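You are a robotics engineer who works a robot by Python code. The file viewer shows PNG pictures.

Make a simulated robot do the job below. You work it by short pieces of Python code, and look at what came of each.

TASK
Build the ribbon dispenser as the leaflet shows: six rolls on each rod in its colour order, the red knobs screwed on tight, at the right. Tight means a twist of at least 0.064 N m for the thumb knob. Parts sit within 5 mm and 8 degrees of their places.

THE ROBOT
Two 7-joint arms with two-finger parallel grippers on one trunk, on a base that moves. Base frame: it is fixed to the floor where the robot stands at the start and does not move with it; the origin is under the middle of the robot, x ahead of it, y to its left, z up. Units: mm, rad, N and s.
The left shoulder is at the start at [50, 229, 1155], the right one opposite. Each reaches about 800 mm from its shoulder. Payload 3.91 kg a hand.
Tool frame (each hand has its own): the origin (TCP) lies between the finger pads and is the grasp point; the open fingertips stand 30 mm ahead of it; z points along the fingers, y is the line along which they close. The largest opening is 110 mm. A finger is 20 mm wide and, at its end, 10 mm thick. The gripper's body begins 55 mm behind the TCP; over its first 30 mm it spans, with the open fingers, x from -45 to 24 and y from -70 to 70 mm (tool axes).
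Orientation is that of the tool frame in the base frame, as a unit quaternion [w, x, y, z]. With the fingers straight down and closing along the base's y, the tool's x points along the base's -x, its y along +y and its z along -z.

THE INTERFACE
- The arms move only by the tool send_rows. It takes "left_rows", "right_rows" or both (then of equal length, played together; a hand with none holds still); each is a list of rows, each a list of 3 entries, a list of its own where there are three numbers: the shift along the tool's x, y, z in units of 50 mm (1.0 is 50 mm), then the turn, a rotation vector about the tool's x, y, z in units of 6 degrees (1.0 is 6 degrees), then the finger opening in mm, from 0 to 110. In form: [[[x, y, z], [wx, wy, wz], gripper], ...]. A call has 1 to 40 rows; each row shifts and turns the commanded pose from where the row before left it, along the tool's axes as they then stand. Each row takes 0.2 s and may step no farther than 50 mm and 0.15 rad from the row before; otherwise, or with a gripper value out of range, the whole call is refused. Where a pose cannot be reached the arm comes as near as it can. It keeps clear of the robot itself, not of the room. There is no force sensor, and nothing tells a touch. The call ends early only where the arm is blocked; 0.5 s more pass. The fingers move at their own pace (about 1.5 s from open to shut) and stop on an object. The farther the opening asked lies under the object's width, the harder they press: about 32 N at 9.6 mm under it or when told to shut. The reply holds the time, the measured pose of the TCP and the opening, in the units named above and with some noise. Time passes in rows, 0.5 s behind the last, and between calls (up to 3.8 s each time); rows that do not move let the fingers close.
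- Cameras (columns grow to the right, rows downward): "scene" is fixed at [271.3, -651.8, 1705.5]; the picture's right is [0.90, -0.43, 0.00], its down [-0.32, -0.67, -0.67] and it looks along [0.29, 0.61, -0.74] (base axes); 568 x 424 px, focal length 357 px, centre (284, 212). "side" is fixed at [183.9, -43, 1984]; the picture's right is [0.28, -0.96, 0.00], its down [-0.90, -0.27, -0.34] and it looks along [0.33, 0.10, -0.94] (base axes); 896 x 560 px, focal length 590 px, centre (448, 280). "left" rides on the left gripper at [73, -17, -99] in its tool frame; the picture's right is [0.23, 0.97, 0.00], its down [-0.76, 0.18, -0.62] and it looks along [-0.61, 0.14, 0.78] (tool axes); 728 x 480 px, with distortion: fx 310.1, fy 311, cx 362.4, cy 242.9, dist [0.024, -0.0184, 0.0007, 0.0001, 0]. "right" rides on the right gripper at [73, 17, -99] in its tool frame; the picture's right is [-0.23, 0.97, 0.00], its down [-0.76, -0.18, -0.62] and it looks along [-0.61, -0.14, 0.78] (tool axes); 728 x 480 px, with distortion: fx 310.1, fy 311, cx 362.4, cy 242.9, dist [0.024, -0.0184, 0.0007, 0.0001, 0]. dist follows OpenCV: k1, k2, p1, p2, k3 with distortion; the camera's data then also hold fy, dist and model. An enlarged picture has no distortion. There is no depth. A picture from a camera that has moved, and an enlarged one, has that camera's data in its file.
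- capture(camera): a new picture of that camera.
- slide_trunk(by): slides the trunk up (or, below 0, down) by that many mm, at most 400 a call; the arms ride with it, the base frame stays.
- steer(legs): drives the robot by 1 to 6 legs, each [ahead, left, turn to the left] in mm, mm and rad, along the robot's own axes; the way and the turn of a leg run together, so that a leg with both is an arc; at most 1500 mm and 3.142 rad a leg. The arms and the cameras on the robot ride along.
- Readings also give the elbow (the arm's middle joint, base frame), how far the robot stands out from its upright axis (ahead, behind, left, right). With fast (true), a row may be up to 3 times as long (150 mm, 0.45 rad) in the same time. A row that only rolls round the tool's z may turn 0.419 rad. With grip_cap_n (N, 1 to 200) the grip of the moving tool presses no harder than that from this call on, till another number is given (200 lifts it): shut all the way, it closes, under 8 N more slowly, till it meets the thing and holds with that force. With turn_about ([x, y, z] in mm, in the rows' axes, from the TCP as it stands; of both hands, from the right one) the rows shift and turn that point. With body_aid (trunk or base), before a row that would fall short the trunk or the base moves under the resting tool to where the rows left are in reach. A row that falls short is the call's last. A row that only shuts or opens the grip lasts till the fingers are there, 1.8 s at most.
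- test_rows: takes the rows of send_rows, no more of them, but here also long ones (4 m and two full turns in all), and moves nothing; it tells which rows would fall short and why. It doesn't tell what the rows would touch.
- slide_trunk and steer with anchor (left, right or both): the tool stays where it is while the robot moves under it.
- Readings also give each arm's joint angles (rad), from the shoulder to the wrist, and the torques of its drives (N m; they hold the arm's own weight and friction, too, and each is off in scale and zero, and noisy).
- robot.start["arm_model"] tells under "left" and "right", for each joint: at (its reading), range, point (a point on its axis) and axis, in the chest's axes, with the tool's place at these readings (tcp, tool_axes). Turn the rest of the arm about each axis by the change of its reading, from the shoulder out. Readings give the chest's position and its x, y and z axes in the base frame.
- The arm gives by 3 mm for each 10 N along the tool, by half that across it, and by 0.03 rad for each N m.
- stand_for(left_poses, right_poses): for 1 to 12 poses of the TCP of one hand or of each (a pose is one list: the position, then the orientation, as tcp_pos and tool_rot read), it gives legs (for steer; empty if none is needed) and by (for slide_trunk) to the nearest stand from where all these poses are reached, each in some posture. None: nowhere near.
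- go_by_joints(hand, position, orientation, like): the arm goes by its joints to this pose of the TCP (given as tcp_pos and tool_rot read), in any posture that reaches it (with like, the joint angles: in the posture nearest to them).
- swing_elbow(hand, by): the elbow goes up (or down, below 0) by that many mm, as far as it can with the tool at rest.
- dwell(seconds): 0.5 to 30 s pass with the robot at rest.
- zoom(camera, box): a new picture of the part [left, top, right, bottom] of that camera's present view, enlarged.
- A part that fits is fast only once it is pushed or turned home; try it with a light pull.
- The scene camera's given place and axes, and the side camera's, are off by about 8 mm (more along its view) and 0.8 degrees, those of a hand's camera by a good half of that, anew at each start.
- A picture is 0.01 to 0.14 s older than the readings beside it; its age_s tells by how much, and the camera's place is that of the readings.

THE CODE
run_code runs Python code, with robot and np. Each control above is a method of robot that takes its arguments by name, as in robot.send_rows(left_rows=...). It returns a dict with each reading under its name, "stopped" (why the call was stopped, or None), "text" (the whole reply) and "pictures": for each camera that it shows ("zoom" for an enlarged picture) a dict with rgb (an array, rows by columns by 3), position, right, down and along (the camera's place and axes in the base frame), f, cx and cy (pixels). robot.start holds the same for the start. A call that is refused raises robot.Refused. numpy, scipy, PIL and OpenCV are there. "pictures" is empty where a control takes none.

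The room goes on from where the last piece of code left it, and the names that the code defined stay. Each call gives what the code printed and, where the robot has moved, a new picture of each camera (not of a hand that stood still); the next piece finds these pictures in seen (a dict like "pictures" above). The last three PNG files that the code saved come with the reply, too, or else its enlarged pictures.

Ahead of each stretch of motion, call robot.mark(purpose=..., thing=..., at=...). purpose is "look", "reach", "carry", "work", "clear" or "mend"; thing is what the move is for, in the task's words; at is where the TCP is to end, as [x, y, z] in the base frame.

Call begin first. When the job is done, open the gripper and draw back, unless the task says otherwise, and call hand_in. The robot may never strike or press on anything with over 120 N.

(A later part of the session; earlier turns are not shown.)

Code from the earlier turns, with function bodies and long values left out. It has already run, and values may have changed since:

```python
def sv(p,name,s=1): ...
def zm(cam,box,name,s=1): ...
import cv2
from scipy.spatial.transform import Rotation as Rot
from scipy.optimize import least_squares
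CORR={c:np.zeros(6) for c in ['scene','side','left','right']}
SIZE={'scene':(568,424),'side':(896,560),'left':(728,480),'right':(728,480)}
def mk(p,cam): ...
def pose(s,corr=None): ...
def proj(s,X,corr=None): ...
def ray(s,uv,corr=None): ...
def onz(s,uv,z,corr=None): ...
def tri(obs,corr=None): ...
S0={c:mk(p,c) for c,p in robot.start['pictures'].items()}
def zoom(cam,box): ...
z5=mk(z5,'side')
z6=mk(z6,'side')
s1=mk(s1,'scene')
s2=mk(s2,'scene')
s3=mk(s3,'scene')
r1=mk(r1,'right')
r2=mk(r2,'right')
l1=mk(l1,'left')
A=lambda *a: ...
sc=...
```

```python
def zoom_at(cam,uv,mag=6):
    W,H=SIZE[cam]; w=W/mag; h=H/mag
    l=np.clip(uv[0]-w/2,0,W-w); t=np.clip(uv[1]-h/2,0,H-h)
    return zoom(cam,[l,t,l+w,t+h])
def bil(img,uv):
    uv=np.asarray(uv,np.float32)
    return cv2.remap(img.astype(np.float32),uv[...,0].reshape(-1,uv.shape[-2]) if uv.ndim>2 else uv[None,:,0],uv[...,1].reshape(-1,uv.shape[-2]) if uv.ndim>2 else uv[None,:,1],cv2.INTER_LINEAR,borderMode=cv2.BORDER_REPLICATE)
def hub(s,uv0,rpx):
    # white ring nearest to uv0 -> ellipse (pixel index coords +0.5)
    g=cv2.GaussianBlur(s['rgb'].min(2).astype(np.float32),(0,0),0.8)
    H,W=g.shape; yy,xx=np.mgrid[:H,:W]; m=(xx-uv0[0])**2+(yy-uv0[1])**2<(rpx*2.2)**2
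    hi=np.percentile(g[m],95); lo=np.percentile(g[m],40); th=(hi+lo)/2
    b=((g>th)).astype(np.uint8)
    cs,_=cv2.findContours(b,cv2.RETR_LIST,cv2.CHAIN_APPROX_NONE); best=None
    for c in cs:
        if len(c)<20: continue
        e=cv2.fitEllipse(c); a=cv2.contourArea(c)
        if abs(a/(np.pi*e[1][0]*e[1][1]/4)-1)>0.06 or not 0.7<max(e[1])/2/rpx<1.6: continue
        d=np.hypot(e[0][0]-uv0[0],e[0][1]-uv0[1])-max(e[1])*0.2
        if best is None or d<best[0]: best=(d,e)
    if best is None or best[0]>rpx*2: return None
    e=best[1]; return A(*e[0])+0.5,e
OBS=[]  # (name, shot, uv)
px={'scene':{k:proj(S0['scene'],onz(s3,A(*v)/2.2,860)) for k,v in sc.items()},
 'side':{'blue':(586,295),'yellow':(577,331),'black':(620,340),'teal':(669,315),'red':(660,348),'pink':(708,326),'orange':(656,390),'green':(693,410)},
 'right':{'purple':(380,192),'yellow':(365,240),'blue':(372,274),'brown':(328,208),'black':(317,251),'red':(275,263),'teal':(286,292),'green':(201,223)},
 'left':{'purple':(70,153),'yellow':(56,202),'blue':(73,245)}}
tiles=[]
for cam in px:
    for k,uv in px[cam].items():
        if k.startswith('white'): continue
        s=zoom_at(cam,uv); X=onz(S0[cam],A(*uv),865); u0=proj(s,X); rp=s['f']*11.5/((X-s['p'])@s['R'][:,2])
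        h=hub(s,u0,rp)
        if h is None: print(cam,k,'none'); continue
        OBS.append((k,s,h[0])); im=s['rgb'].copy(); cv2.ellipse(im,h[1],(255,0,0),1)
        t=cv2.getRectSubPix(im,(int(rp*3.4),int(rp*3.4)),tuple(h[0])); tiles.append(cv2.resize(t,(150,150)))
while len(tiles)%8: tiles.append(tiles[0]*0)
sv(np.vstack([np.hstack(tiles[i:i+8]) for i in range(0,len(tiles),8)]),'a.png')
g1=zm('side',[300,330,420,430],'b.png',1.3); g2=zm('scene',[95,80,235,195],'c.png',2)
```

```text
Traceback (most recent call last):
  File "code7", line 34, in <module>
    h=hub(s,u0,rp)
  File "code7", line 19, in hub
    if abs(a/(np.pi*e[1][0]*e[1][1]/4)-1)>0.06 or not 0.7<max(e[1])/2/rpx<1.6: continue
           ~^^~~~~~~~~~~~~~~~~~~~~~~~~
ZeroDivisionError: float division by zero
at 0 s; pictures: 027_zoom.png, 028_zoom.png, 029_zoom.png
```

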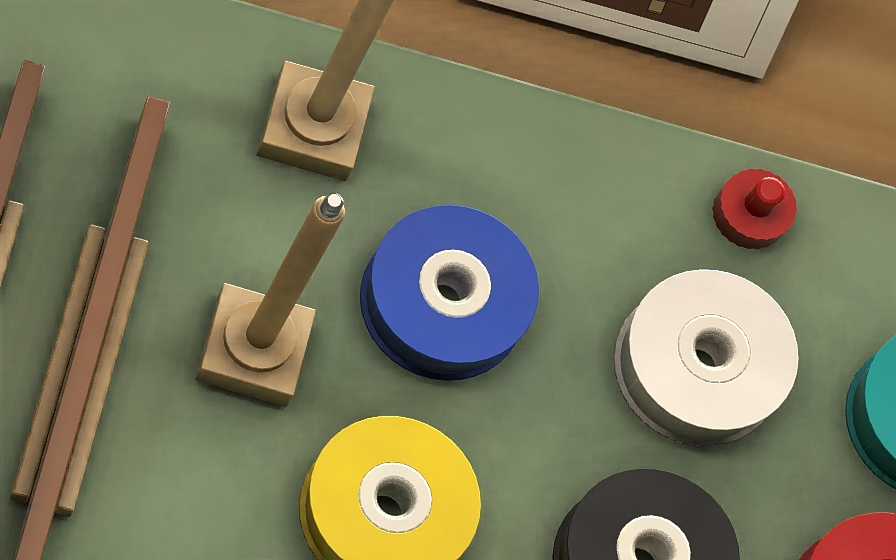

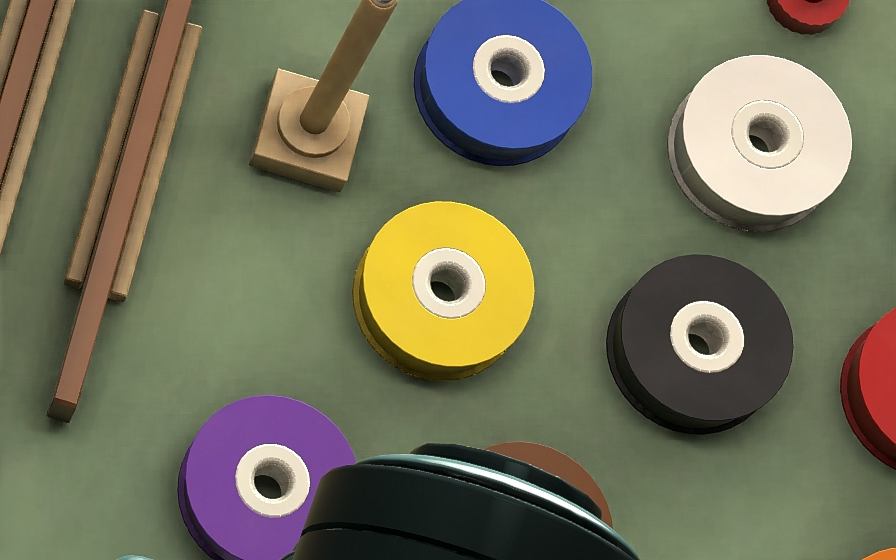

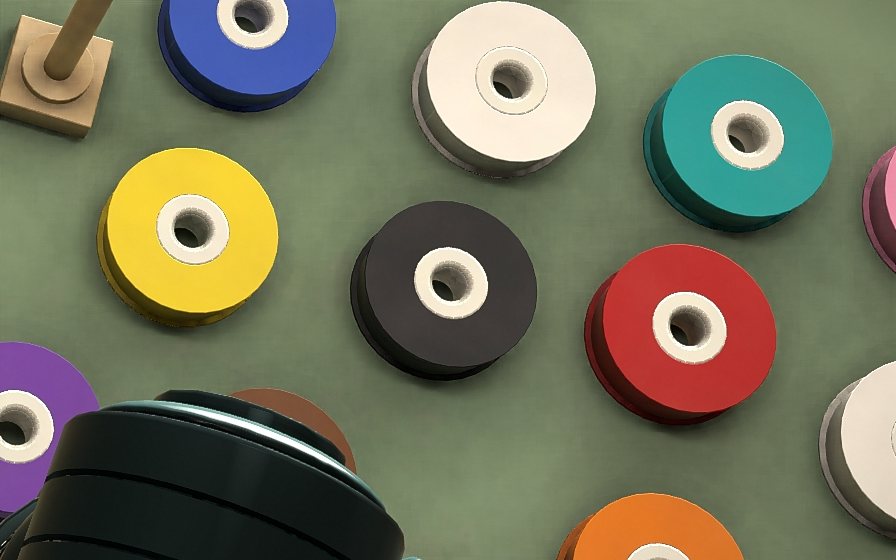

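```python
def hub(s,uv0,rpx):
    g=cv2.GaussianBlur(s['rgb'].min(2).astype(np.float32),(0,0),0.8)
    H,W=g.shape; yy,xx=np.mgrid[:H,:W]; m=(xx-uv0[0])**2+(yy-uv0[1])**2<(rpx*2.0)**2
    hi=np.percentile(g[m],95); lo=np.percentile(g[m],45); th=(hi+lo)/2
    b=((g>th)).astype(np.uint8)
    cs,_=cv2.findContours(b,cv2.RETR_LIST,cv2.CHAIN_APPROX_NONE); best=None
    for c in cs:
        if len(c)<30: continue
        e=cv2.fitEllipse(c); a=cv2.contourArea(c)
        if min(e[1])<5: continue
        if abs(a/(np.pi*e[1][0]*e[1][1]/4)-1)>0.06 or not 0.75<max(e[1])/2/rpx<1.6: continue
        d=np.hypot(e[0][0]-uv0[0],e[0][1]-uv0[1])-max(e[1])*0.2
        if best is None or d<best[0]: best=(d,e)
    if best is None or best[0]>rpx*2: return None
    e=best[1]; return A(*e[0])+0.5,e
OBS=[]; px['side']['purple']=(547,365)
tiles=[]
for cam in px:
    for k,uv in px[cam].items():
        if k.startswith('white'): continue
        s=zoom_at(cam,uv); X=onz(S0[cam],A(*uv),865); u0=proj(s,X); rp=s['f']*11.5/((X-s['p'])@s['R'][:,2])
        h=hub(s,u0,rp)
        if h is None: print(cam,k,'none'); continue
        OBS.append((k,s,h[0])); im=s['rgb'].copy(); cv2.ellipse(im,h[1],(255,0,0),1)
        t=cv2.getRectSubPix(im,(int(rp*3.4),int(rp*3.4)),tuple(h[0])); tiles.append(cv2.resize(t,(150,150)))
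while len(tiles)%8: tiles.append(tiles[0]*0)
sv(np.vstack([np.hstack(tiles[i:i+8]) for i in range(0,len(tiles),8)]),'a.png')
g1=mk(zm('side',[330,320,530,445],'b.png',1.5),'side'); g2=mk(zm('scene',[170,100,330,220],'c.png',2.2),'scene')
```

```text
at 0 s; pictures: a.png, b.png, c.png
```

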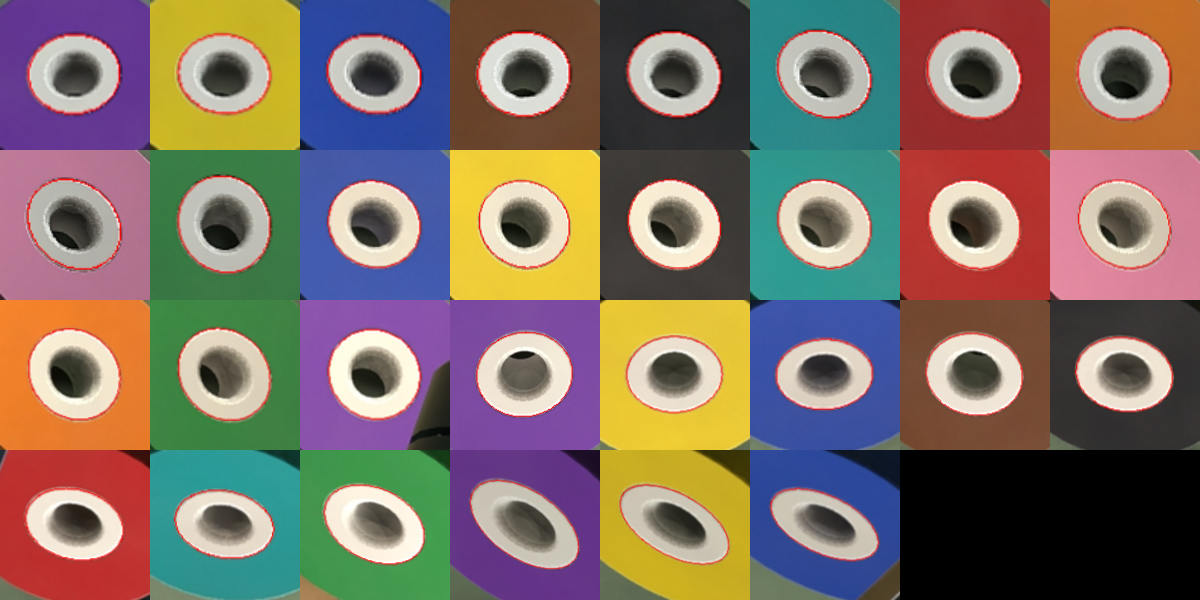

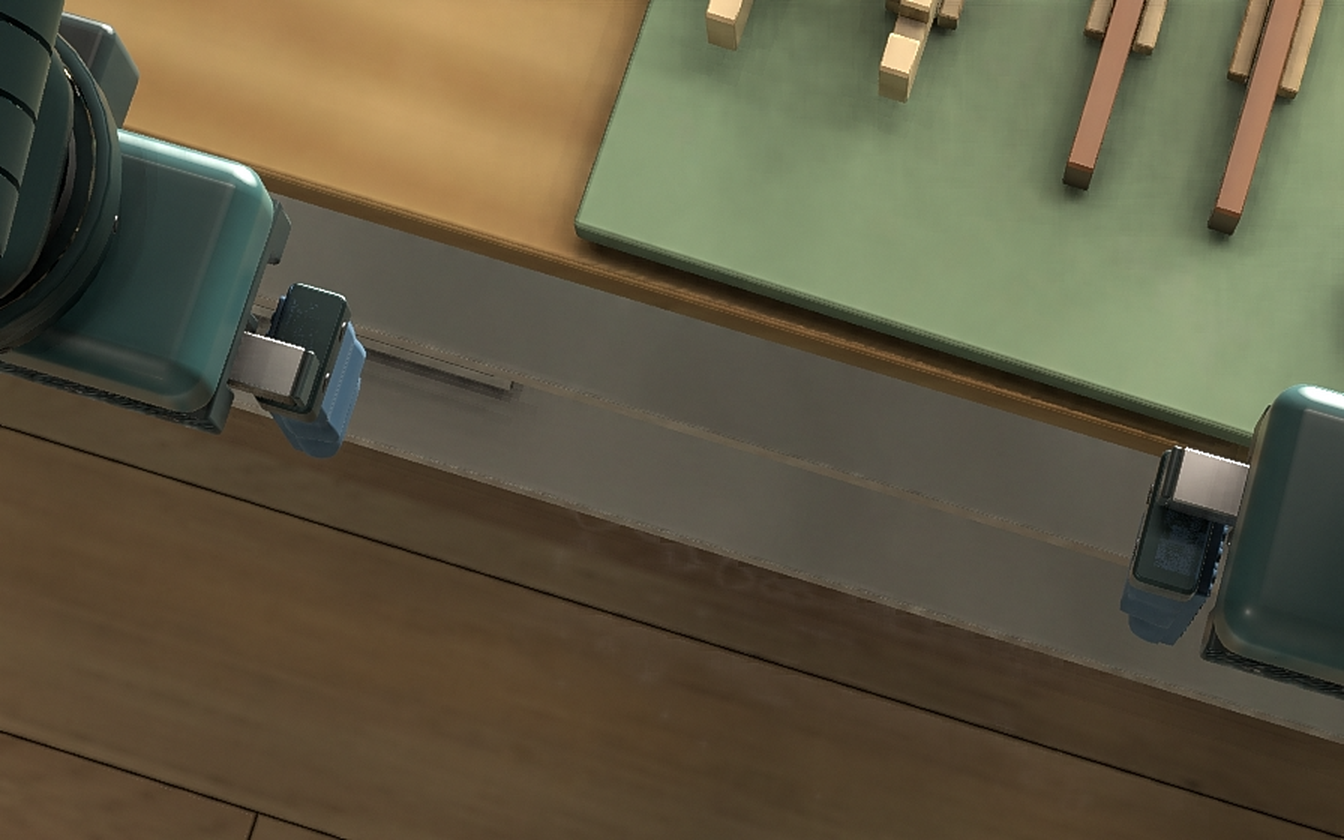

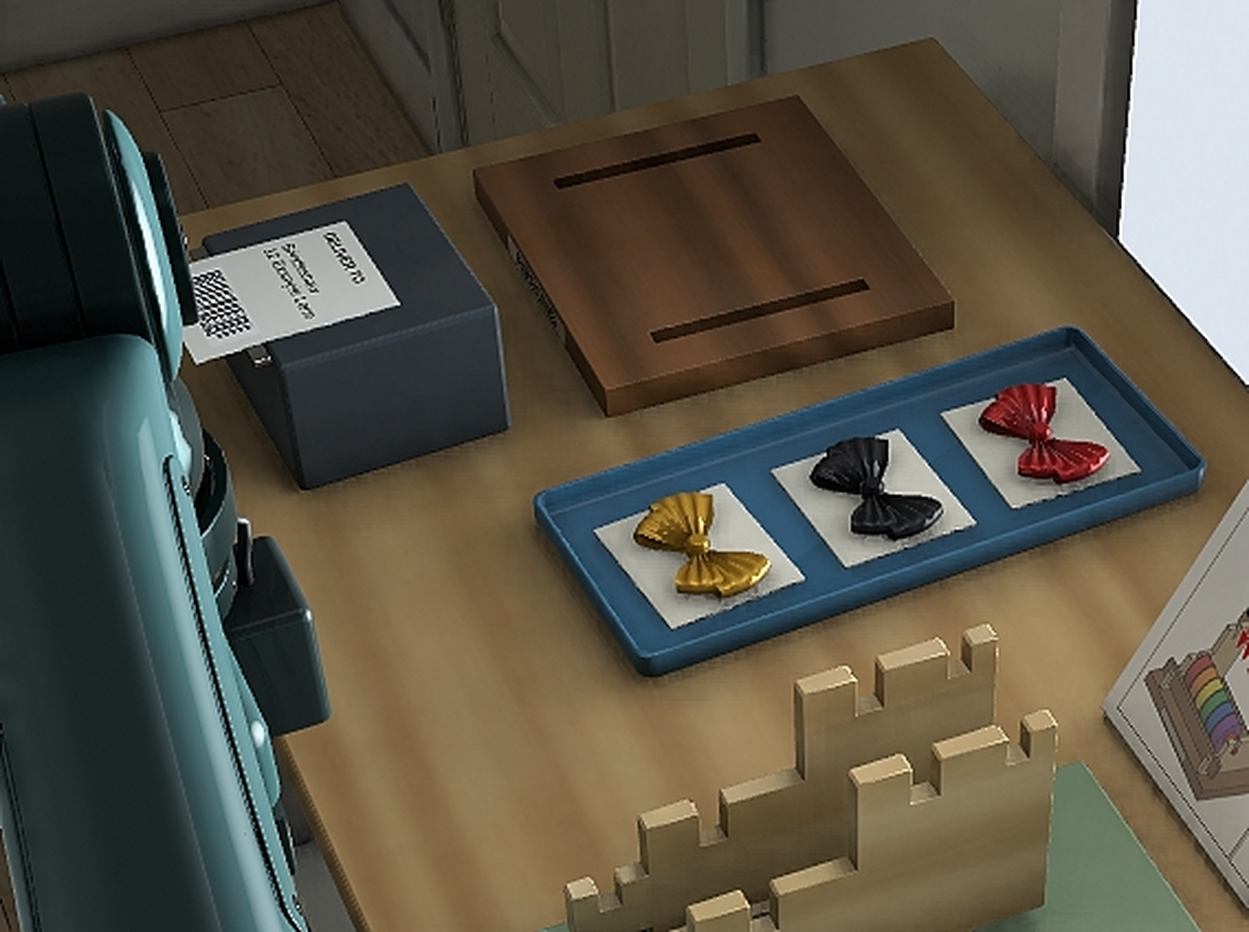

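```python
def Rq(q): return Rot.from_quat([q[1],q[2],q[3],q[0]]).as_matrix()
def qR(R):
    q=Rot.from_matrix(R).as_quat(); return [float(q[3]),float(q[0]),float(q[1]),float(q[2])]
st=robot.start
for h in ['left','right']:
    R=Rq(st[h+'_tool_rot']); p=np.array(st[h+'_tcp_pos']); s=S0[h]
    print(h,R.T@(s['p']-p)); print(np.round(R.T@s['R'],4).tolist())
FT={}
for h in ['left','right']:
    R=Rq(st[h+'_tool_rot']); p=np.array(st[h+'_tcp_pos']); ims=[]
    for sy in (-1,1):
        P=np.array([[10,55*sy,30],[-10,55*sy,30]])@R.T+p
        s=zoom_at(h,proj(S0[h],P).mean(0)+A(0,10),5); FT[h,sy]=s; im=s['rgb'].copy()
        im=(255*(im/255.)**0.6).astype(np.uint8)
        for u in proj(s,P): cv2.drawMarker(im,(int(u[0]),int(u[1])),(255,0,0),cv2.MARKER_CROSS,12,1)
        print(h,sy,proj(s,P).tolist()); ims.append(im)
    sv(np.hstack(ims),h+'.png')
```

```text
left [ 75.6 -17.  -98.4]
[[0.2268, -0.7615, -0.6072], [0.974, 0.1777, 0.1408], [0.0007, -0.6233, 0.782]]
right [ 73.7   17.2  -99.21]
[[-0.228, -0.761, -0.6073], [0.9737, -0.1762, -0.1447], [0.0031, -0.6243, 0.7812]]
left -1 [[362.16366529416064, 93.6374850311638], [363.517840946213, 289.8806435287628]]
left 1 [[409.30650907811895, 110.53689337945193], [323.3414021642203, 269.2742280279075]]
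right -1 [[318.6113820382827, 107.3557939716527], [405.17872700963864, 268.1671899215944]]
right 1 [[364.67112545499066, 87.75699591207217], [363.35800570080795, 287.02246074484077]]
at 0 s; pictures: left.png, right.png
```

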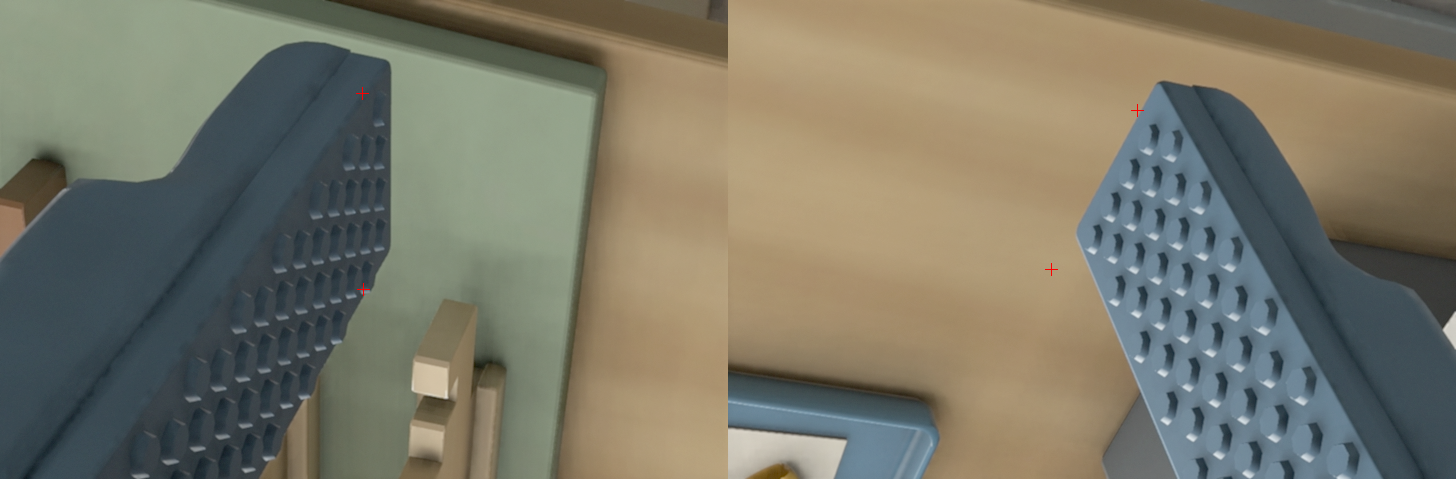

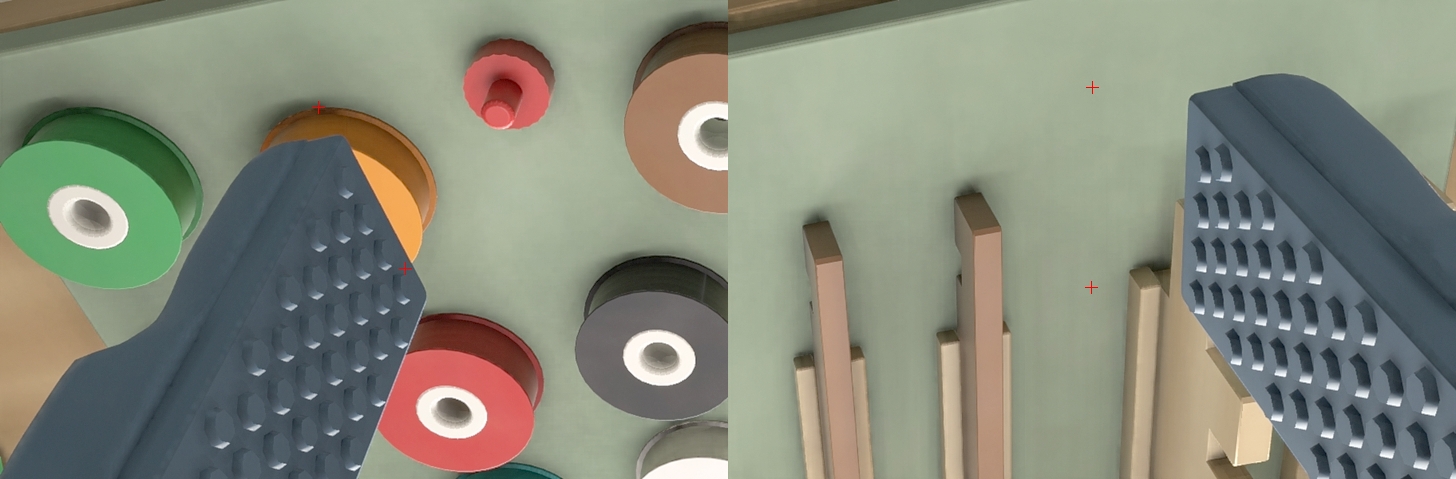

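```python
def edge_search(s,P,T,rng=6,sig=0.8,w=2,pol=0,corr=None):
    u=proj(s,P,corr); t=proj(s,P+T*0.2,corr)-u; t/=np.linalg.norm(t,axis=1,keepdims=True); n=np.stack([-t[:,1],t[:,0]],1)
    if 'blur' not in s or s['blur'][0]!=sig: s['blur']=(sig,cv2.GaussianBlur(s['rgb'].astype(np.float32),(0,0),sig))
    img=s['blur'][1]; ds=np.arange(-rng-1,rng+1.01,0.25); pr=0
    for k in range(-w,w+1):
        q=(u[:,None]+n[:,None]*ds[None,:,None]+t[:,None]*k-0.5).astype(np.float32)
        pr=pr+cv2.remap(img,q[...,0],q[...,1],cv2.INTER_LINEAR,borderMode=cv2.BORDER_REPLICATE)
    pr/=2*w+1; g=pr[:,8:]-pr[:,:-8]; dd=ds[4:-4]
    m=np.linalg.norm(g,axis=2) if pol==0 else pol*g.sum(2)/1.7
    i=np.argmax(m*np.exp(-0.5*(dd/(rng*1.5))**2),1); ar=np.arange(len(i)); H,W=img.shape[:2]
    ok=(i>1)&(i<len(dd)-2)&(u[:,0]>3)&(u[:,0]<W-3)&(u[:,1]>3)&(u[:,1]<H-3)
    i=np.clip(i,2,len(dd)-3); a,b,c=m[ar,i-2],m[ar,i],m[ar,i+2]; off=np.clip(0.5*(a-c)/np.minimum(a-2*b+c,-1e-6),-1,1)*0.5
    return u+n*(dd[i]+off)[:,None],n,b*ok
def seg(a,b,n=12,m=0.1):
    a=np.array(a,float);b=np.array(b,float); t=np.linspace(m,1-m,n)[:,None]; d=(b-a)/np.linalg.norm(b-a)
    return a+(b-a)*t,np.tile(d,(n,1))
def circ(c,r,n=36,R=np.eye(3),a0=0,a1=2*np.pi):
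    a=np.linspace(a0,a1,n,endpoint=False)
    return np.array(c)+r*np.stack([np.cos(a),np.sin(a),0*a],1)@R.T,np.stack([-np.sin(a),np.cos(a),0*a],1)@R.T
def cat(L): return np.vstack([l[0] for l in L]),np.vstack([l[1] for l in L])
def draw(s,pts=None,segs=None,col=(255,0,0),im=None,sc=1,gam=1,corr=None):
    if im is None:
        im=s['rgb'].copy()
        if gam!=1: im=(255*(im/255.)**gam).astype(np.uint8)
        if sc!=1: im=cv2.resize(im,None,fx=sc,fy=sc,interpolation=cv2.INTER_CUBIC)
    f=lambda u:tuple(int(round(v)) for v in np.clip((u*sc-0.5)*16,-1e6,1e6))
    if pts is not None:
        for u in (proj(s,pts,corr) if np.shape(pts)[-1]==3 else np.array(pts)): cv2.circle(im,f(u),16,col,-1,cv2.LINE_AA,4)
    if segs is not None:
        for a,b in segs: cv2.line(im,f(proj(s,a,corr)),f(proj(s,b,corr)),col,1,cv2.LINE_AA,4)
    return im
NOM={'left':(A(73,-17,-99),None),'right':(A(73,17,-99),None)}
def nomR(sy):
    al=A(-0.6072,-0.1422*sy,0.7817); al/=np.linalg.norm(al); r=A(-0.2275*sy,0.9738,0); r-=al*(r@al); r/=np.linalg.norm(r); return np.stack([r,np.cross(al,r),al],1)
NOM={'left':(A(73,-17,-99),nomR(-1)),'right':(A(73,17,-99),nomR(1))}
def at_tool(s,p=np.zeros(3),R=np.eye(3)):
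    t=dict(s); t['p']=p+R@NOM[s['cam']][0]; t['R']=R@NOM[s['cam']][1]; t['tcp']=(np.array(p),np.array(R)); return t
man={('left',-1):[(390,62),(391,251)],('left',1):[(431,82),(349,234)],('right',-1):[(344,136),(427,297)],('right',1):[(462,95),(455,297)]}
FED={}
for h in ['left','right']:
    sh={sy:at_tool(FT[h,sy]) for sy in(-1,1)}
    for sy in (-1,1): sh[sy,'w']=at_tool(zoom_at(h,proj(at_tool(S0[h]),A(0,55*sy,0)),3))
    def f(c):
        r=[(proj(sh[sy],A([10,55*sy,30],[-10,55*sy,30]),{h:c})-A(*man[h,sy])).ravel()/2 for sy in(-1,1)]
        return np.concatenate(r+[c[:3]/3,c[3:]/0.006])
    o=least_squares(f,np.zeros(6)); CORR[h]=o.x; print(h,o.x[:3],np.degrees(o.x[3:]),o.fun[:8]*2)
    ims=[]
    for sy in (-1,1):
        y=55*sy; ims.append(draw(sh[sy,'w'],segs=[(A(10,y,30),A(-10,y,30)),(A(10,y,30),A(10,y,-40)),(A(-10,y,30),A(-10,y,-40))],gam=0.6))
    sv(np.hstack(ims),h+'.png'); FED[h]=sh
t=robot.test_rows(left_rows=[[[0,0,0],[0,0,0],110]]); print(t)
```

```text
left [-1.18 -0.07 -1.67] [-0.35 -0.3  -0.06] [ 1.27 -4.   -0.03  4.83  2.   -4.19 -3.72  4.  ]
right [-5.27 -3.56  7.25] [-0.11 -0.07  0.33] [-2.73 -3.23  4.56  2.42  0.15 -3.3  -1.8   4.46]
{'stopped': None, 'text': 'every row is in reach', 'every row is in reach': '', 'pictures': {}}
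at 0 s; pictures: scene, side, left.png, right.png
```

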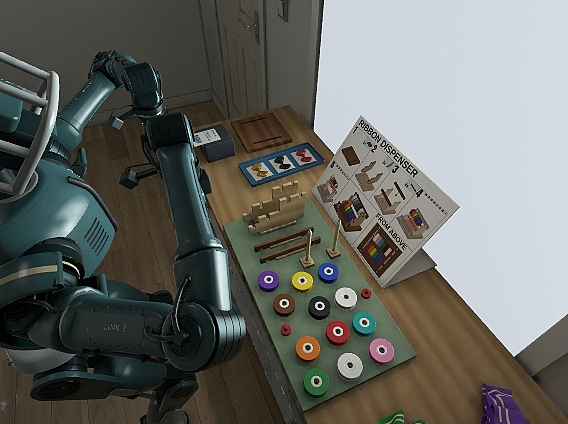

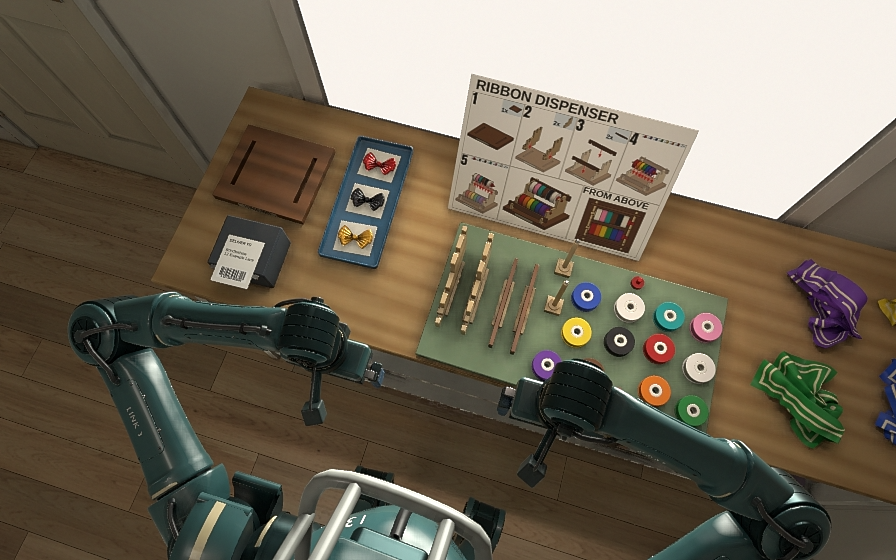

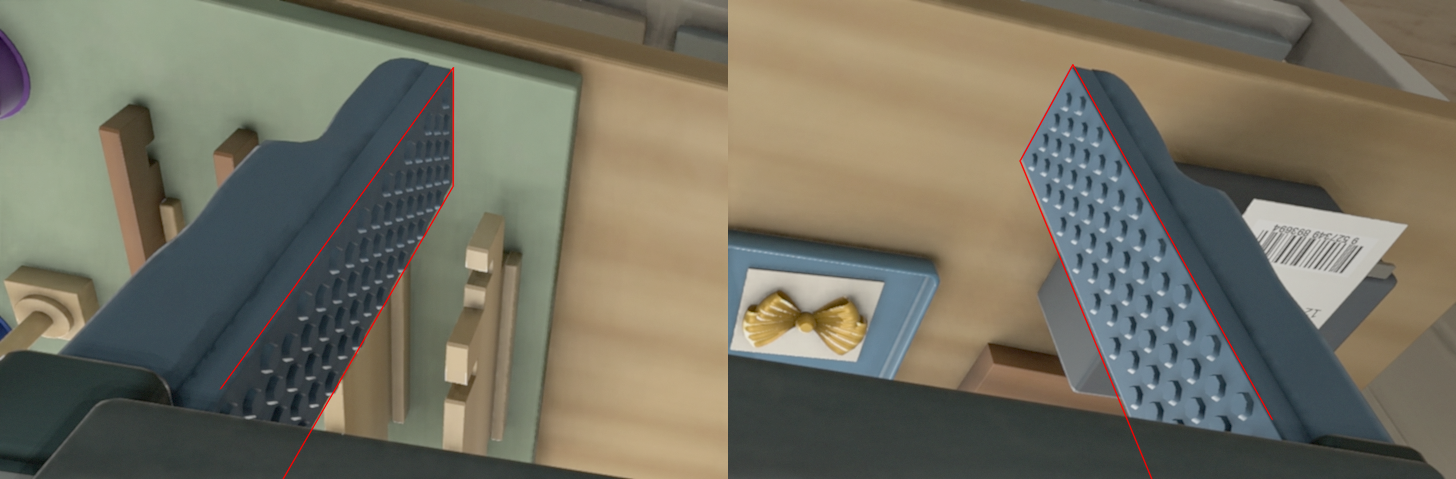

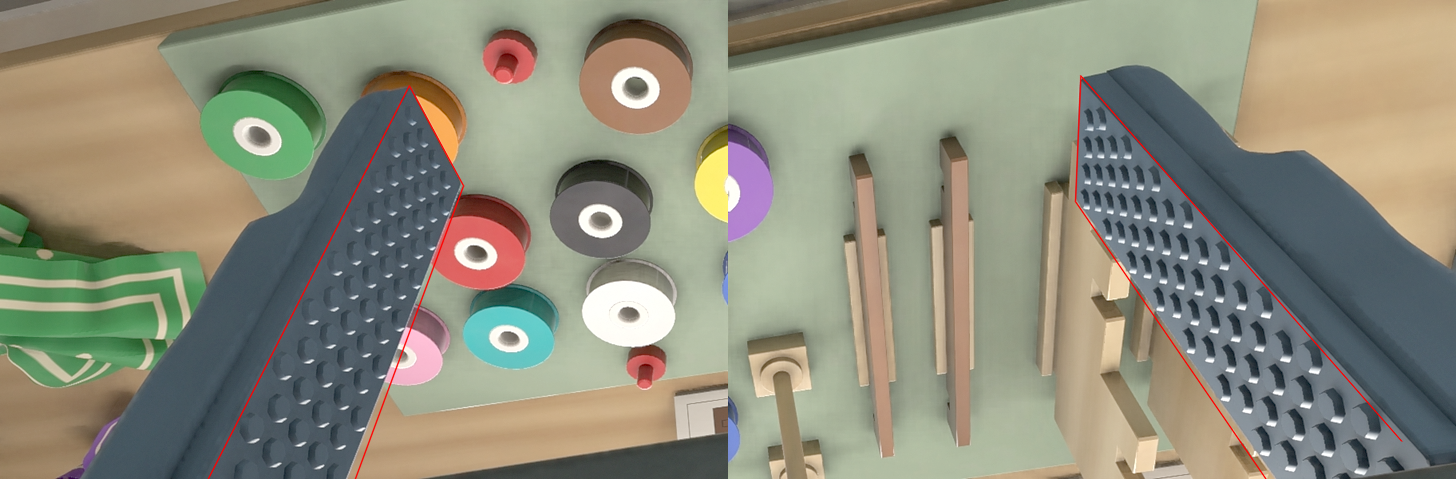

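```python
g2=g2
M=[]  # manual obs
def add(name,s,u,v,scale=1,sig=1.0): M.append((name,s,A(u,v)/scale,sig))
for n,a,b in [('bBL',(442,70),(798,96)),('bBR',(1069,244),(955,299)),('bFR',(832,778),(604,389)),('bFL',(178,581),(474,169)),
  ('sLBL',(471,185),(755,133)),('sLBR',(499,193),(761,142)),('sLFR',(338,512),(559,190)),('sLFL',(307,503),(554,180)),
  ('sRBL',(916,310),(863,278)),('sRBR',(946,319),(870,289)),('sRFR',(796,646),(656,343)),('sRFL',(765,637),(650,332))]:
    add(n,z6,*a,1.5); add(n,g2,*b,2.2)
add('bFRb',z6,843,801,1.5); add('bFRb',g2,608,416,2.2)
add('rod1',z5,934,375,1.5); add('rod1',s2,748,185,2.2); add('rod2',z5,995,142,1.5); add('rod2',s2,1111,62,2.2)
# bar top corners (front ends: mid of the edge)
add('bar1F',z5,508,727,1.5); add('bar1F',s2,58,389,2.2); add('bar1F',r2,536,219,1.7); add('bar1F',l1,693,357,1.7,3)
add('bar2F',z5,629,764,1.5); add('bar2F',s2,128,537,2.2); add('bar2F',r2,402,244,1.7); add('bar2F',l1,547,323,1.7)
add('bar1B',z5,651,244,1.5); add('bar1B',s2,789,145,2.2); add('bar1B',r2,545,629,1.7)
add('bar2B',z5,769,278,1.5); add('bar2B',s2,876,276,2.2); add('bar2B',r2,437,645,1.7)
STN={}  # station id -> (p,R) reading
STN['L0']=(A(*st['left_tcp_pos']),Rq(st['left_tool_rot'])); STN['R0']=(A(*st['right_tcp_pos']),Rq(st['right_tool_rot']))
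ALL=[(n,s,u,0.5,None) for n,s,u in OBS]+[(n,s,u,sg,None) for n,s,u,sg in M]
ALL=[(n,s,u,sg,{'left':'L0','right':'R0'}.get(s['cam'])) for n,s,u,sg,_ in ALL]
PLANE={'roll':list(sc.keys()),'base':['bBL','bBR','bFR','bFL','sLBL','sLBR','sLFR','sLFL','sRBL','sRBR','sRFR','sRFL']}
FOBS=[(h,at_tool(FT[h,sy]),sy,110,A(*man[h,sy])) for h in ['left','right'] for sy in (-1,1)]
PT={}; DST={}; FP=A(9.5,0.3,30)
def bundle(verbose=True):
    global FP
    names=sorted({a[0] for a in ALL}); stn=sorted({a[4] for a in ALL if a[4]}); cams=['scene','side','left','right']
    for n in names:
        if n not in PT:
            o=[(at_tool(s,*STN[k]) if k else s,u) for m,s,u,_,k in ALL if m==n]
            PT[n]=tri(o)[0] if len(o)>1 else onz(o[0][0],o[0][1],865)
    pl=list(PLANE)
    x0=np.concatenate([CORR[c] for c in cams]+[FP]+[[np.mean([PT[n][2] for n in PLANE[k] if n in PT]) for k in pl]]+[DST.get(k,np.zeros(6)) for k in stn]+[PT[n] for n in names])
    def un(x):
        c={k:x[6*i:6*i+6] for i,k in enumerate(cams)}; o=27+len(pl)
        return c,x[24:27],x[27:o],{k:x[o+6*i:o+6*i+6] for i,k in enumerate(stn)},dict(zip(names,x[o+6*len(stn):].reshape(-1,3)))
    def f(x,det=False):
        c,fp,zp,d,P=un(x); r=[]; D=[]
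        T={k:(STN[k][0]+d[k][:3],Rot.from_rotvec(d[k][3:]).as_matrix()@STN[k][1]) for k in stn}
        for n,s,u,sg,k in ALL:
            e=proj(at_tool(s,*T[k]) if k else s,P[n],c)-u; r.append(e/sg); D.append((n,s['cam'],k,e))
        for h,s,sy,op,u in FOBS:
            y=(op/2+fp[1])*sy; e=(proj(s,A([fp[0],y,fp[2]],[-fp[0],y,fp[2]]),c)-u).ravel(); r.append(e/1.5); D.append(('f',h,sy,e))
        for i,k in enumerate(pl): r.append(A(*[(P[n][2]-zp[i])/0.1 for n in PLANE[k] if n in P]))
        for k in cams[:2]: r+= [c[k][:3]/A(7,7,12),c[k][3:]/0.012]
        for k in cams[2:]: r+= [c[k][:3]/A(4,4,6),c[k][3:]/0.007]
        r.append((fp-A(9.7,0.3,30))/A(0.5,0.4,0.4))
        for k in stn: r+=[d[k][:3]/SIGP.get(k,0.7),d[k][3:]/0.002]
        return D if det else np.concatenate(r)
    o=least_squares(f,x0,loss='soft_l1',f_scale=2,x_scale='jac'); c,FP,zp,d,P=un(o.x); CORR.update(c); DST.update(d); PT.update(P)
    cov=np.linalg.inv(o.jac.T@o.jac); sd=un(np.sqrt(np.diag(cov)))
    if verbose:
        for k in cams: print(k,c[k][:3],np.degrees(c[k][3:]),'+-',sd[0][k][:3],np.degrees(sd[0][k][3:]))
        print('fp',FP,'planes',zp,sd[2],'cost',o.cost,len(o.fun))
        for k in stn: print(k,d[k][:3],np.degrees(d[k][3:]))
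        for e in f(o.x,True):
            if np.abs(e[3]).max()>1.6: print('res',e)
    return sd[4]
SIGP={}
sd=bundle()
for n in PT: print(n,PT[n],sd[n])
```

```text
scene [-0.93 -0.   13.98] [ 0.57  0.47 -0.19] +- [2.97 2.43 4.3 ] [0.13 0.15 0.11]
side [ 5.71 -3.06 -5.17] [0.32 0.15 0.59] +- [3.08 3.26 4.42] [0.16 0.16 0.1 ]
left [-1.33  0.3  -2.41] [-0.27 -0.26 -0.04] +- [0.57 0.62 1.1 ] [0.2  0.19 0.08]
right [-5.14 -1.21  6.84] [ 0.78 -0.13  0.22] +- [0.47 0.48 1.04] [0.15 0.16 0.07]
fp [ 9.56  0.36 29.98] planes [878.07 859.37] [2.52 3.59] cost 17.60232900125758 225
L0 [-0.16  0.02 -0.16] [ 0.01 -0.02 -0.03]
R0 [ 0.12 -0.01  0.16] [-0.    0.02  0.02]
res ('bar1F', 'right', 'R0', array([2.63, 1.06]))
res ('bar1F', 'left', 'L0', array([-1.66, -1.99]))
res ('bar2F', 'right', 'R0', array([1.79, 0.54]))
bBL [821.64 603.07 859.37] [4.62 4.93 3.59]
bBR [815.75 395.35 859.38] [4.41 3.49 3.59]
bFL [634.86 609.42 859.37] [3.39 4.83 3.59]
bFR [627.34 400.79 859.38] [3.16 3.38 3.59]
bFRb [627.68 401.42 843.06] [3.2  3.45 3.95]
bar1B [659.57 -56.12 881.57] [2.88 1.16 2.71]
bar1F [471.66 -51.05 882.82] [1.79 0.97 2.64]
bar2B [ 658.57 -100.1   881.38] [2.85 1.16 2.69]
bar2F [470.77 -94.43 881.74] [1.72 0.92 2.44]
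black [ 550.07 -290.2   878.07] [2.18 1.64 2.52]
blue [ 622.7  -210.22  878.07] [2.58 1.35 2.52]
brown [ 472.45 -245.68  878.07] [1.75 1.35 2.52]
green [ 455.03 -443.86  878.08] [1.74 2.42 2.52]
orange [ 472.85 -370.91  878.07] [1.8  2.02 2.52]
pink [ 624.28 -448.75  878.08] [2.64 2.55 2.52]
purple [ 465.28 -164.86  878.07] [1.71 1.04 2.51]
red [ 556.52 -366.89  878.07] [2.24 2.05 2.52]
rod1 [ 587.65 -151.81 1006.27] [2.38 1.13 2.15]
rod2 [ 672.13 -154.2  1005.84] [2.87 1.21 2.17]
sLBL [785.41 578.52 859.37] [4.35 4.72 3.59]
sLBR [785.06 569.18 859.37] [4.34 4.65 3.59]
sLFL [669.55 583.04 859.37] [3.59 4.66 3.59]
sLFR [669.17 572.98 859.37] [3.57 4.59 3.59]
sRBL [781.23 432.02 859.37] [4.2  3.7  3.59]
sRBR [780.72 422.18 859.37] [4.19 3.63 3.59]
sRFL [665.   435.92 859.37] [3.43 3.64 3.59]
sRFR [664.65 426.11 859.37] [3.42 3.57 3.59]
teal [ 626.27 -375.19  878.07] [2.63 2.15 2.52]
yellow [ 544.79 -205.97  878.1 ] [2.14 1.25 2.53]
at 0 s; pictures: none, as the robot has not moved
```

```python
pa=tri([(z5,A(516,136)/1.5),(s1,A(877,278)/2.2)]); pb=tri([(z5,A(368,648)/1.5),(s1,A(219,697)/2.2)]); print(pa,pb)
pc=tri([(z5,A(370,93)/1.5),(s1,A(783,140)/2.2)]); pd=tri([(z5,A(223,604)/1.5),(s1,A(146,547)/2.2)]); print(pc,pd)
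def onplane(s,uv,p0,n):
    p,d=ray(s,uv); t=((p0-p)@n)/(d@n); return p+d*np.asarray(t)[...,None]
ex=pa[0]-pb[0]; ex[2]=0; ex/=np.linalg.norm(ex); ny=np.cross([0,0,1],ex); print('yaw',np.degrees(np.arctan2(ex[1],ex[0])))
out=[(225,773),(219,697),(258,683),(263,715),(299,703),(300,670),(342,654),(340,582),(425,556),(429,607),(473,593),(473,540),(600,497),(600,362),(686,335),(688,393),(731,377),(733,323),(839,288),(839,330),(874,318),(877,278),(918,263),(898,553),(780,594),(347,738)]
P=onplane(s1,A(*out)/2.2,pb[0],ny)
for o,p in zip(out,P): print(o,p,round((p-P[0])@ex,1))
a=zoom_at('side',(462,262)); b=zoom_at('side',(475,305)); sv(a,'a.png',1.5); sv(b,'b.png',1.5)
c=zoom_at('scene',(275,210)); sv(c,'c.png',2.2)
```

```text
(array([645.6 ,  -2.46, 974.94]), [0.07, 0.07]) (array([479.25,   1.68, 904.33]), [0.53, 0.53])
(array([647.23,  48.87, 975.03]), [0.13, 0.13]) (array([480.93,  53.36, 903.84]), [0.4, 0.4])
yaw -1.4233989677686678
(225, 773) [478.42   1.7  876.45] 0.0
(219, 697) [478.75   1.69 904.17] 0.3
(258, 683) [488.46   1.45 904.6 ] 10.0
(263, 715) [489.     1.44 892.75] 10.6
(299, 703) [498.06   1.21 892.81] 19.7
(300, 670) [498.93   1.19 904.35] 20.5
(342, 654) [509.5    0.93 905.15] 31.1
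(340, 582) [510.15   0.91 930.21] 31.7
(425, 556) [531.27   0.39 929.76] 52.9
(429, 607) [531.72   0.37 911.68] 53.3
(473, 593) [542.91   0.1  911.57] 64.5
(473, 540) [543.32   0.09 929.95] 64.9
(600, 497) [575.58  -0.72 930.68] 97.2
(600, 362) [575.58  -0.72 975.78] 97.2
(686, 335) [597.03  -1.25 975.83] 118.7
(688, 393) [597.84  -1.27 956.48] 119.5
(731, 377) [608.81  -1.54 957.29] 130.4
(733, 323) [608.89  -1.54 974.95] 130.5
(839, 288) [635.86  -2.21 975.57] 157.5
(839, 330) [636.47  -2.23 961.62] 158.1
(874, 318) [645.55  -2.45 961.94] 167.2
(877, 278) [645.67  -2.46 974.96] 167.3
(918, 263) [656.23  -2.72 975.68] 177.9
(898, 553) [656.57  -2.73 875.1 ] 178.2
(780, 594) [624.12  -1.92 874.43] 145.7
(347, 738) [509.39   0.93 874.43] 31.0
at 0 s; pictures: a.png, b.png, c.png
```

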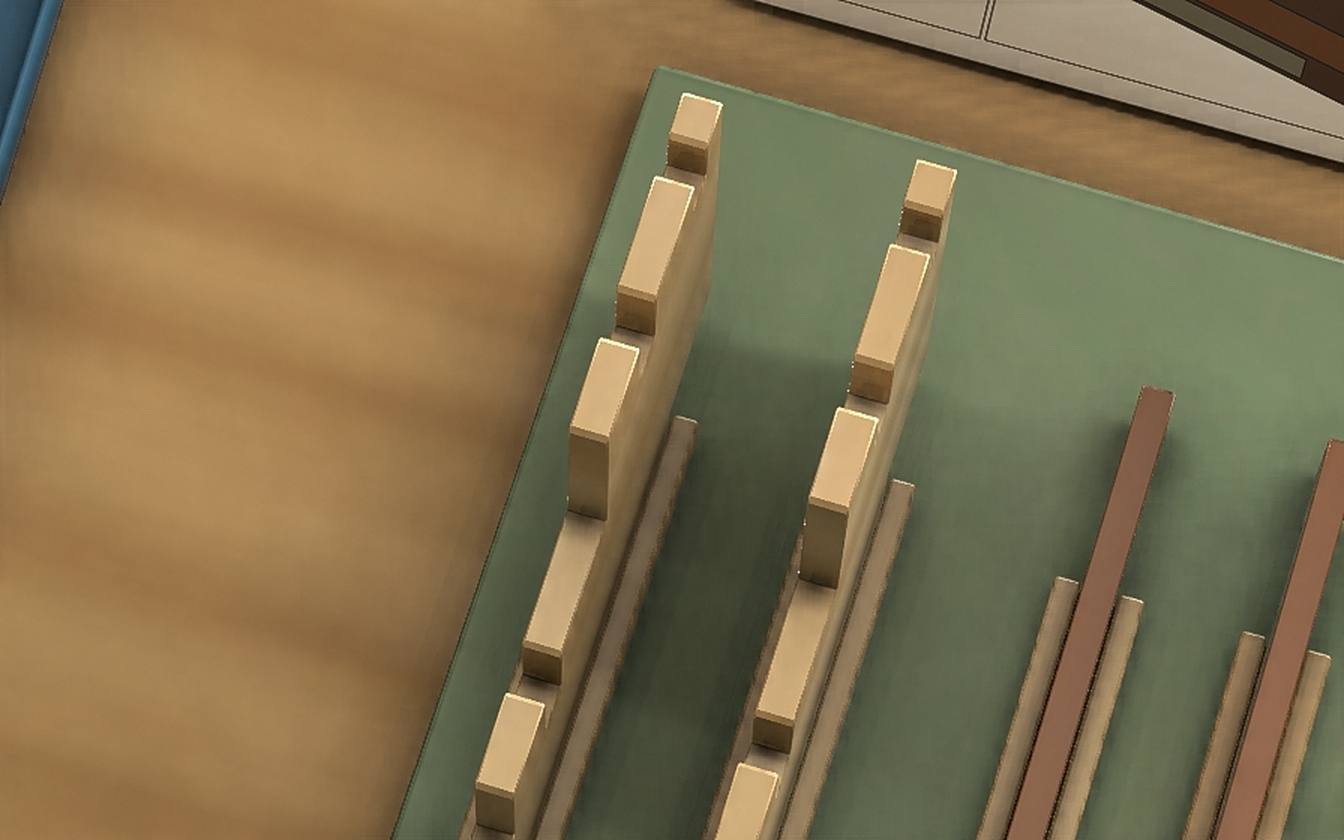

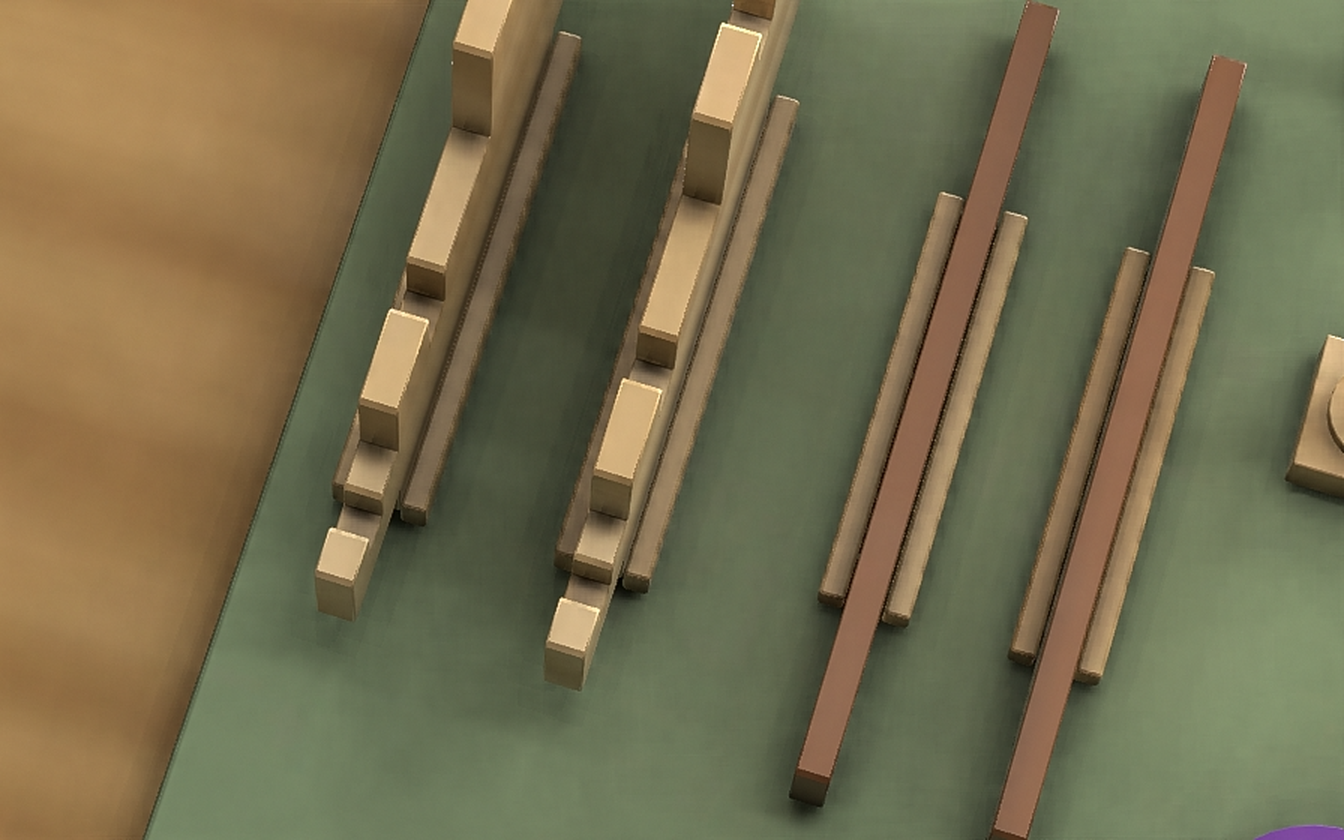

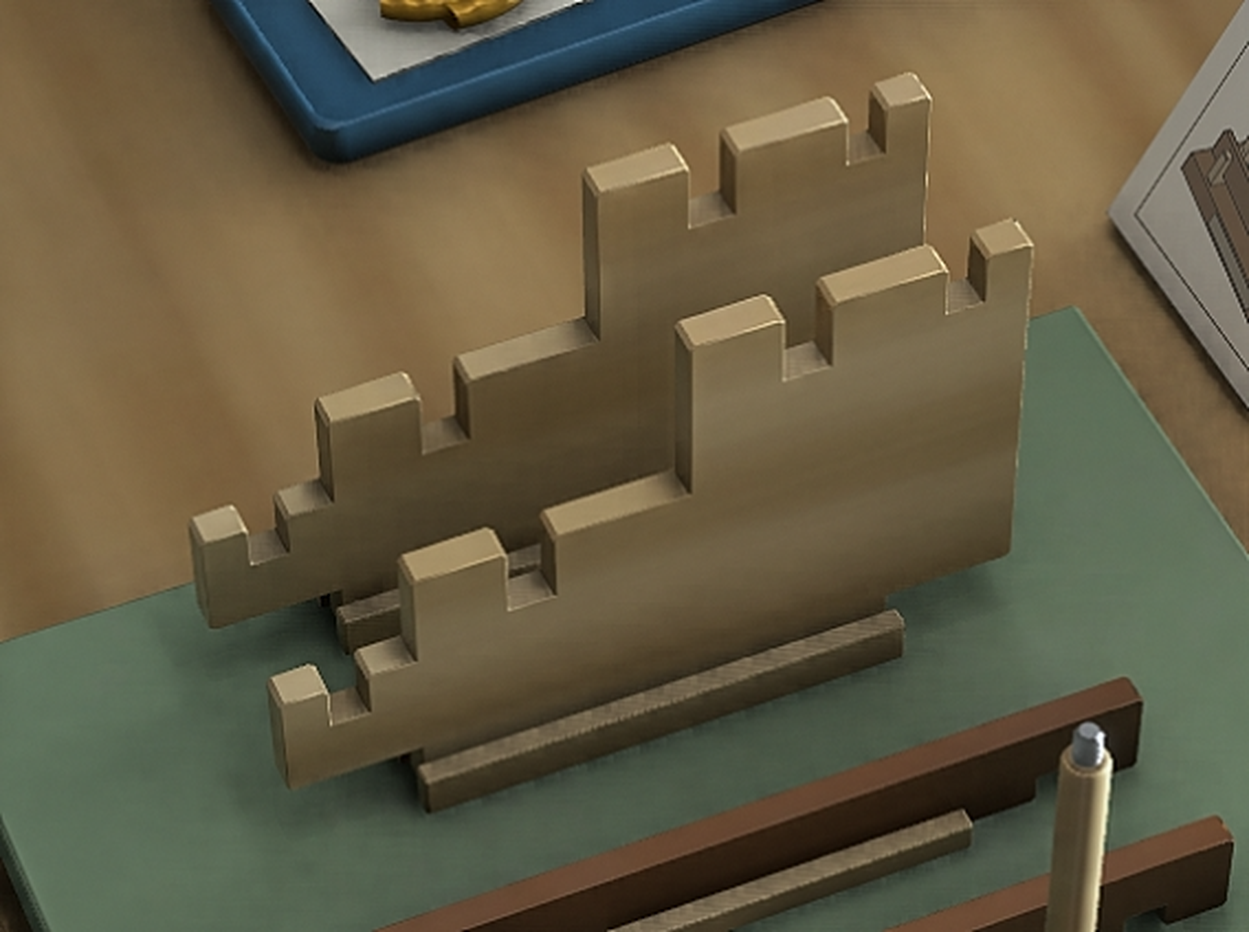

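```python
def zoomX(cam,X,mag=6):
    return zoom_at(cam,proj(S0[cam],X),mag)
def crop(s,X,half,out=440,gam=1,im=None):
    u=proj(s,X); im=s['rgb'] if im is None else im
    k=out/(2*half); Mx=A([k,0,-(u[0]-half)*k+0.5*k-0.5],[0,k,-(u[1]-half)*k+0.5*k-0.5])
    t=cv2.warpAffine(im,Mx,(out,out),flags=cv2.INTER_CUBIC)
    if gam!=1: t=(255*(t/255.)**gam).astype(np.uint8)
    d=dict(s); d.pop('blur',None); d['rgb']=t; d['f']=s['f']*k; d['cx']=(s['cx']-(u[0]-half))*k; d['cy']=(s['cy']-(u[1]-half))*k
    if 'fy' in d: d['fy']=s['fy']*k
    return d
K1=onz(s3,A(309,480)/2.2,868); K2=onz(s3,A(826,245)/2.2,868); print(K1,K2)
C={}
C['r1s']=crop(zoomX('scene',A(587,-152,1000)),A(587,-152,1000),40)
C['r1d']=crop(zoomX('side',A(587,-152,1000)),A(587,-152,1000),50)
C['b1s']=crop(zoomX('scene',A(587,-152,875)),A(587,-152,875),70)
C['b1d']=crop(zoomX('side',A(587,-152,875)),A(587,-152,875),90)
C['b1r']=crop(zoomX('right',A(587,-152,875)),A(587,-152,875),110)
C['r1r']=crop(zoomX('right',A(587,-152,1000)),A(587,-152,1000),70)
C['k2s']=crop(zoomX('scene',K2),K2,50); C['k2d']=crop(zoomX('side',K2),K2,65); C['k2r']=crop(zoomX('right',K2),K2,70)
C['k1s']=crop(zoomX('scene',K1),K1,50); C['k1r']=crop(zoomX('right',K1),K1,80); C['k2l']=crop(zoomX('left',K2),K2,90)
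def grid(L,n=3):
    L=[l['rgb'] if isinstance(l,dict) else l for l in L]
    while len(L)%n: L.append(L[0]*0)
    return np.vstack([np.hstack(L[i:i+n]) for i in range(0,len(L),n)])
sv(grid([C[k] for k in ['r1s','r1d','r1r','b1s','b1d','b1r']]),'a.png'); sv(grid([C[k] for k in ['k2s','k2d','k2r','k1s','k1r','k2l']]),'b.png')
```

```text
[ 448.41 -305.59  868.  ] [ 681.68 -305.62  868.  ]
at 0 s; pictures: a.png, b.png
```

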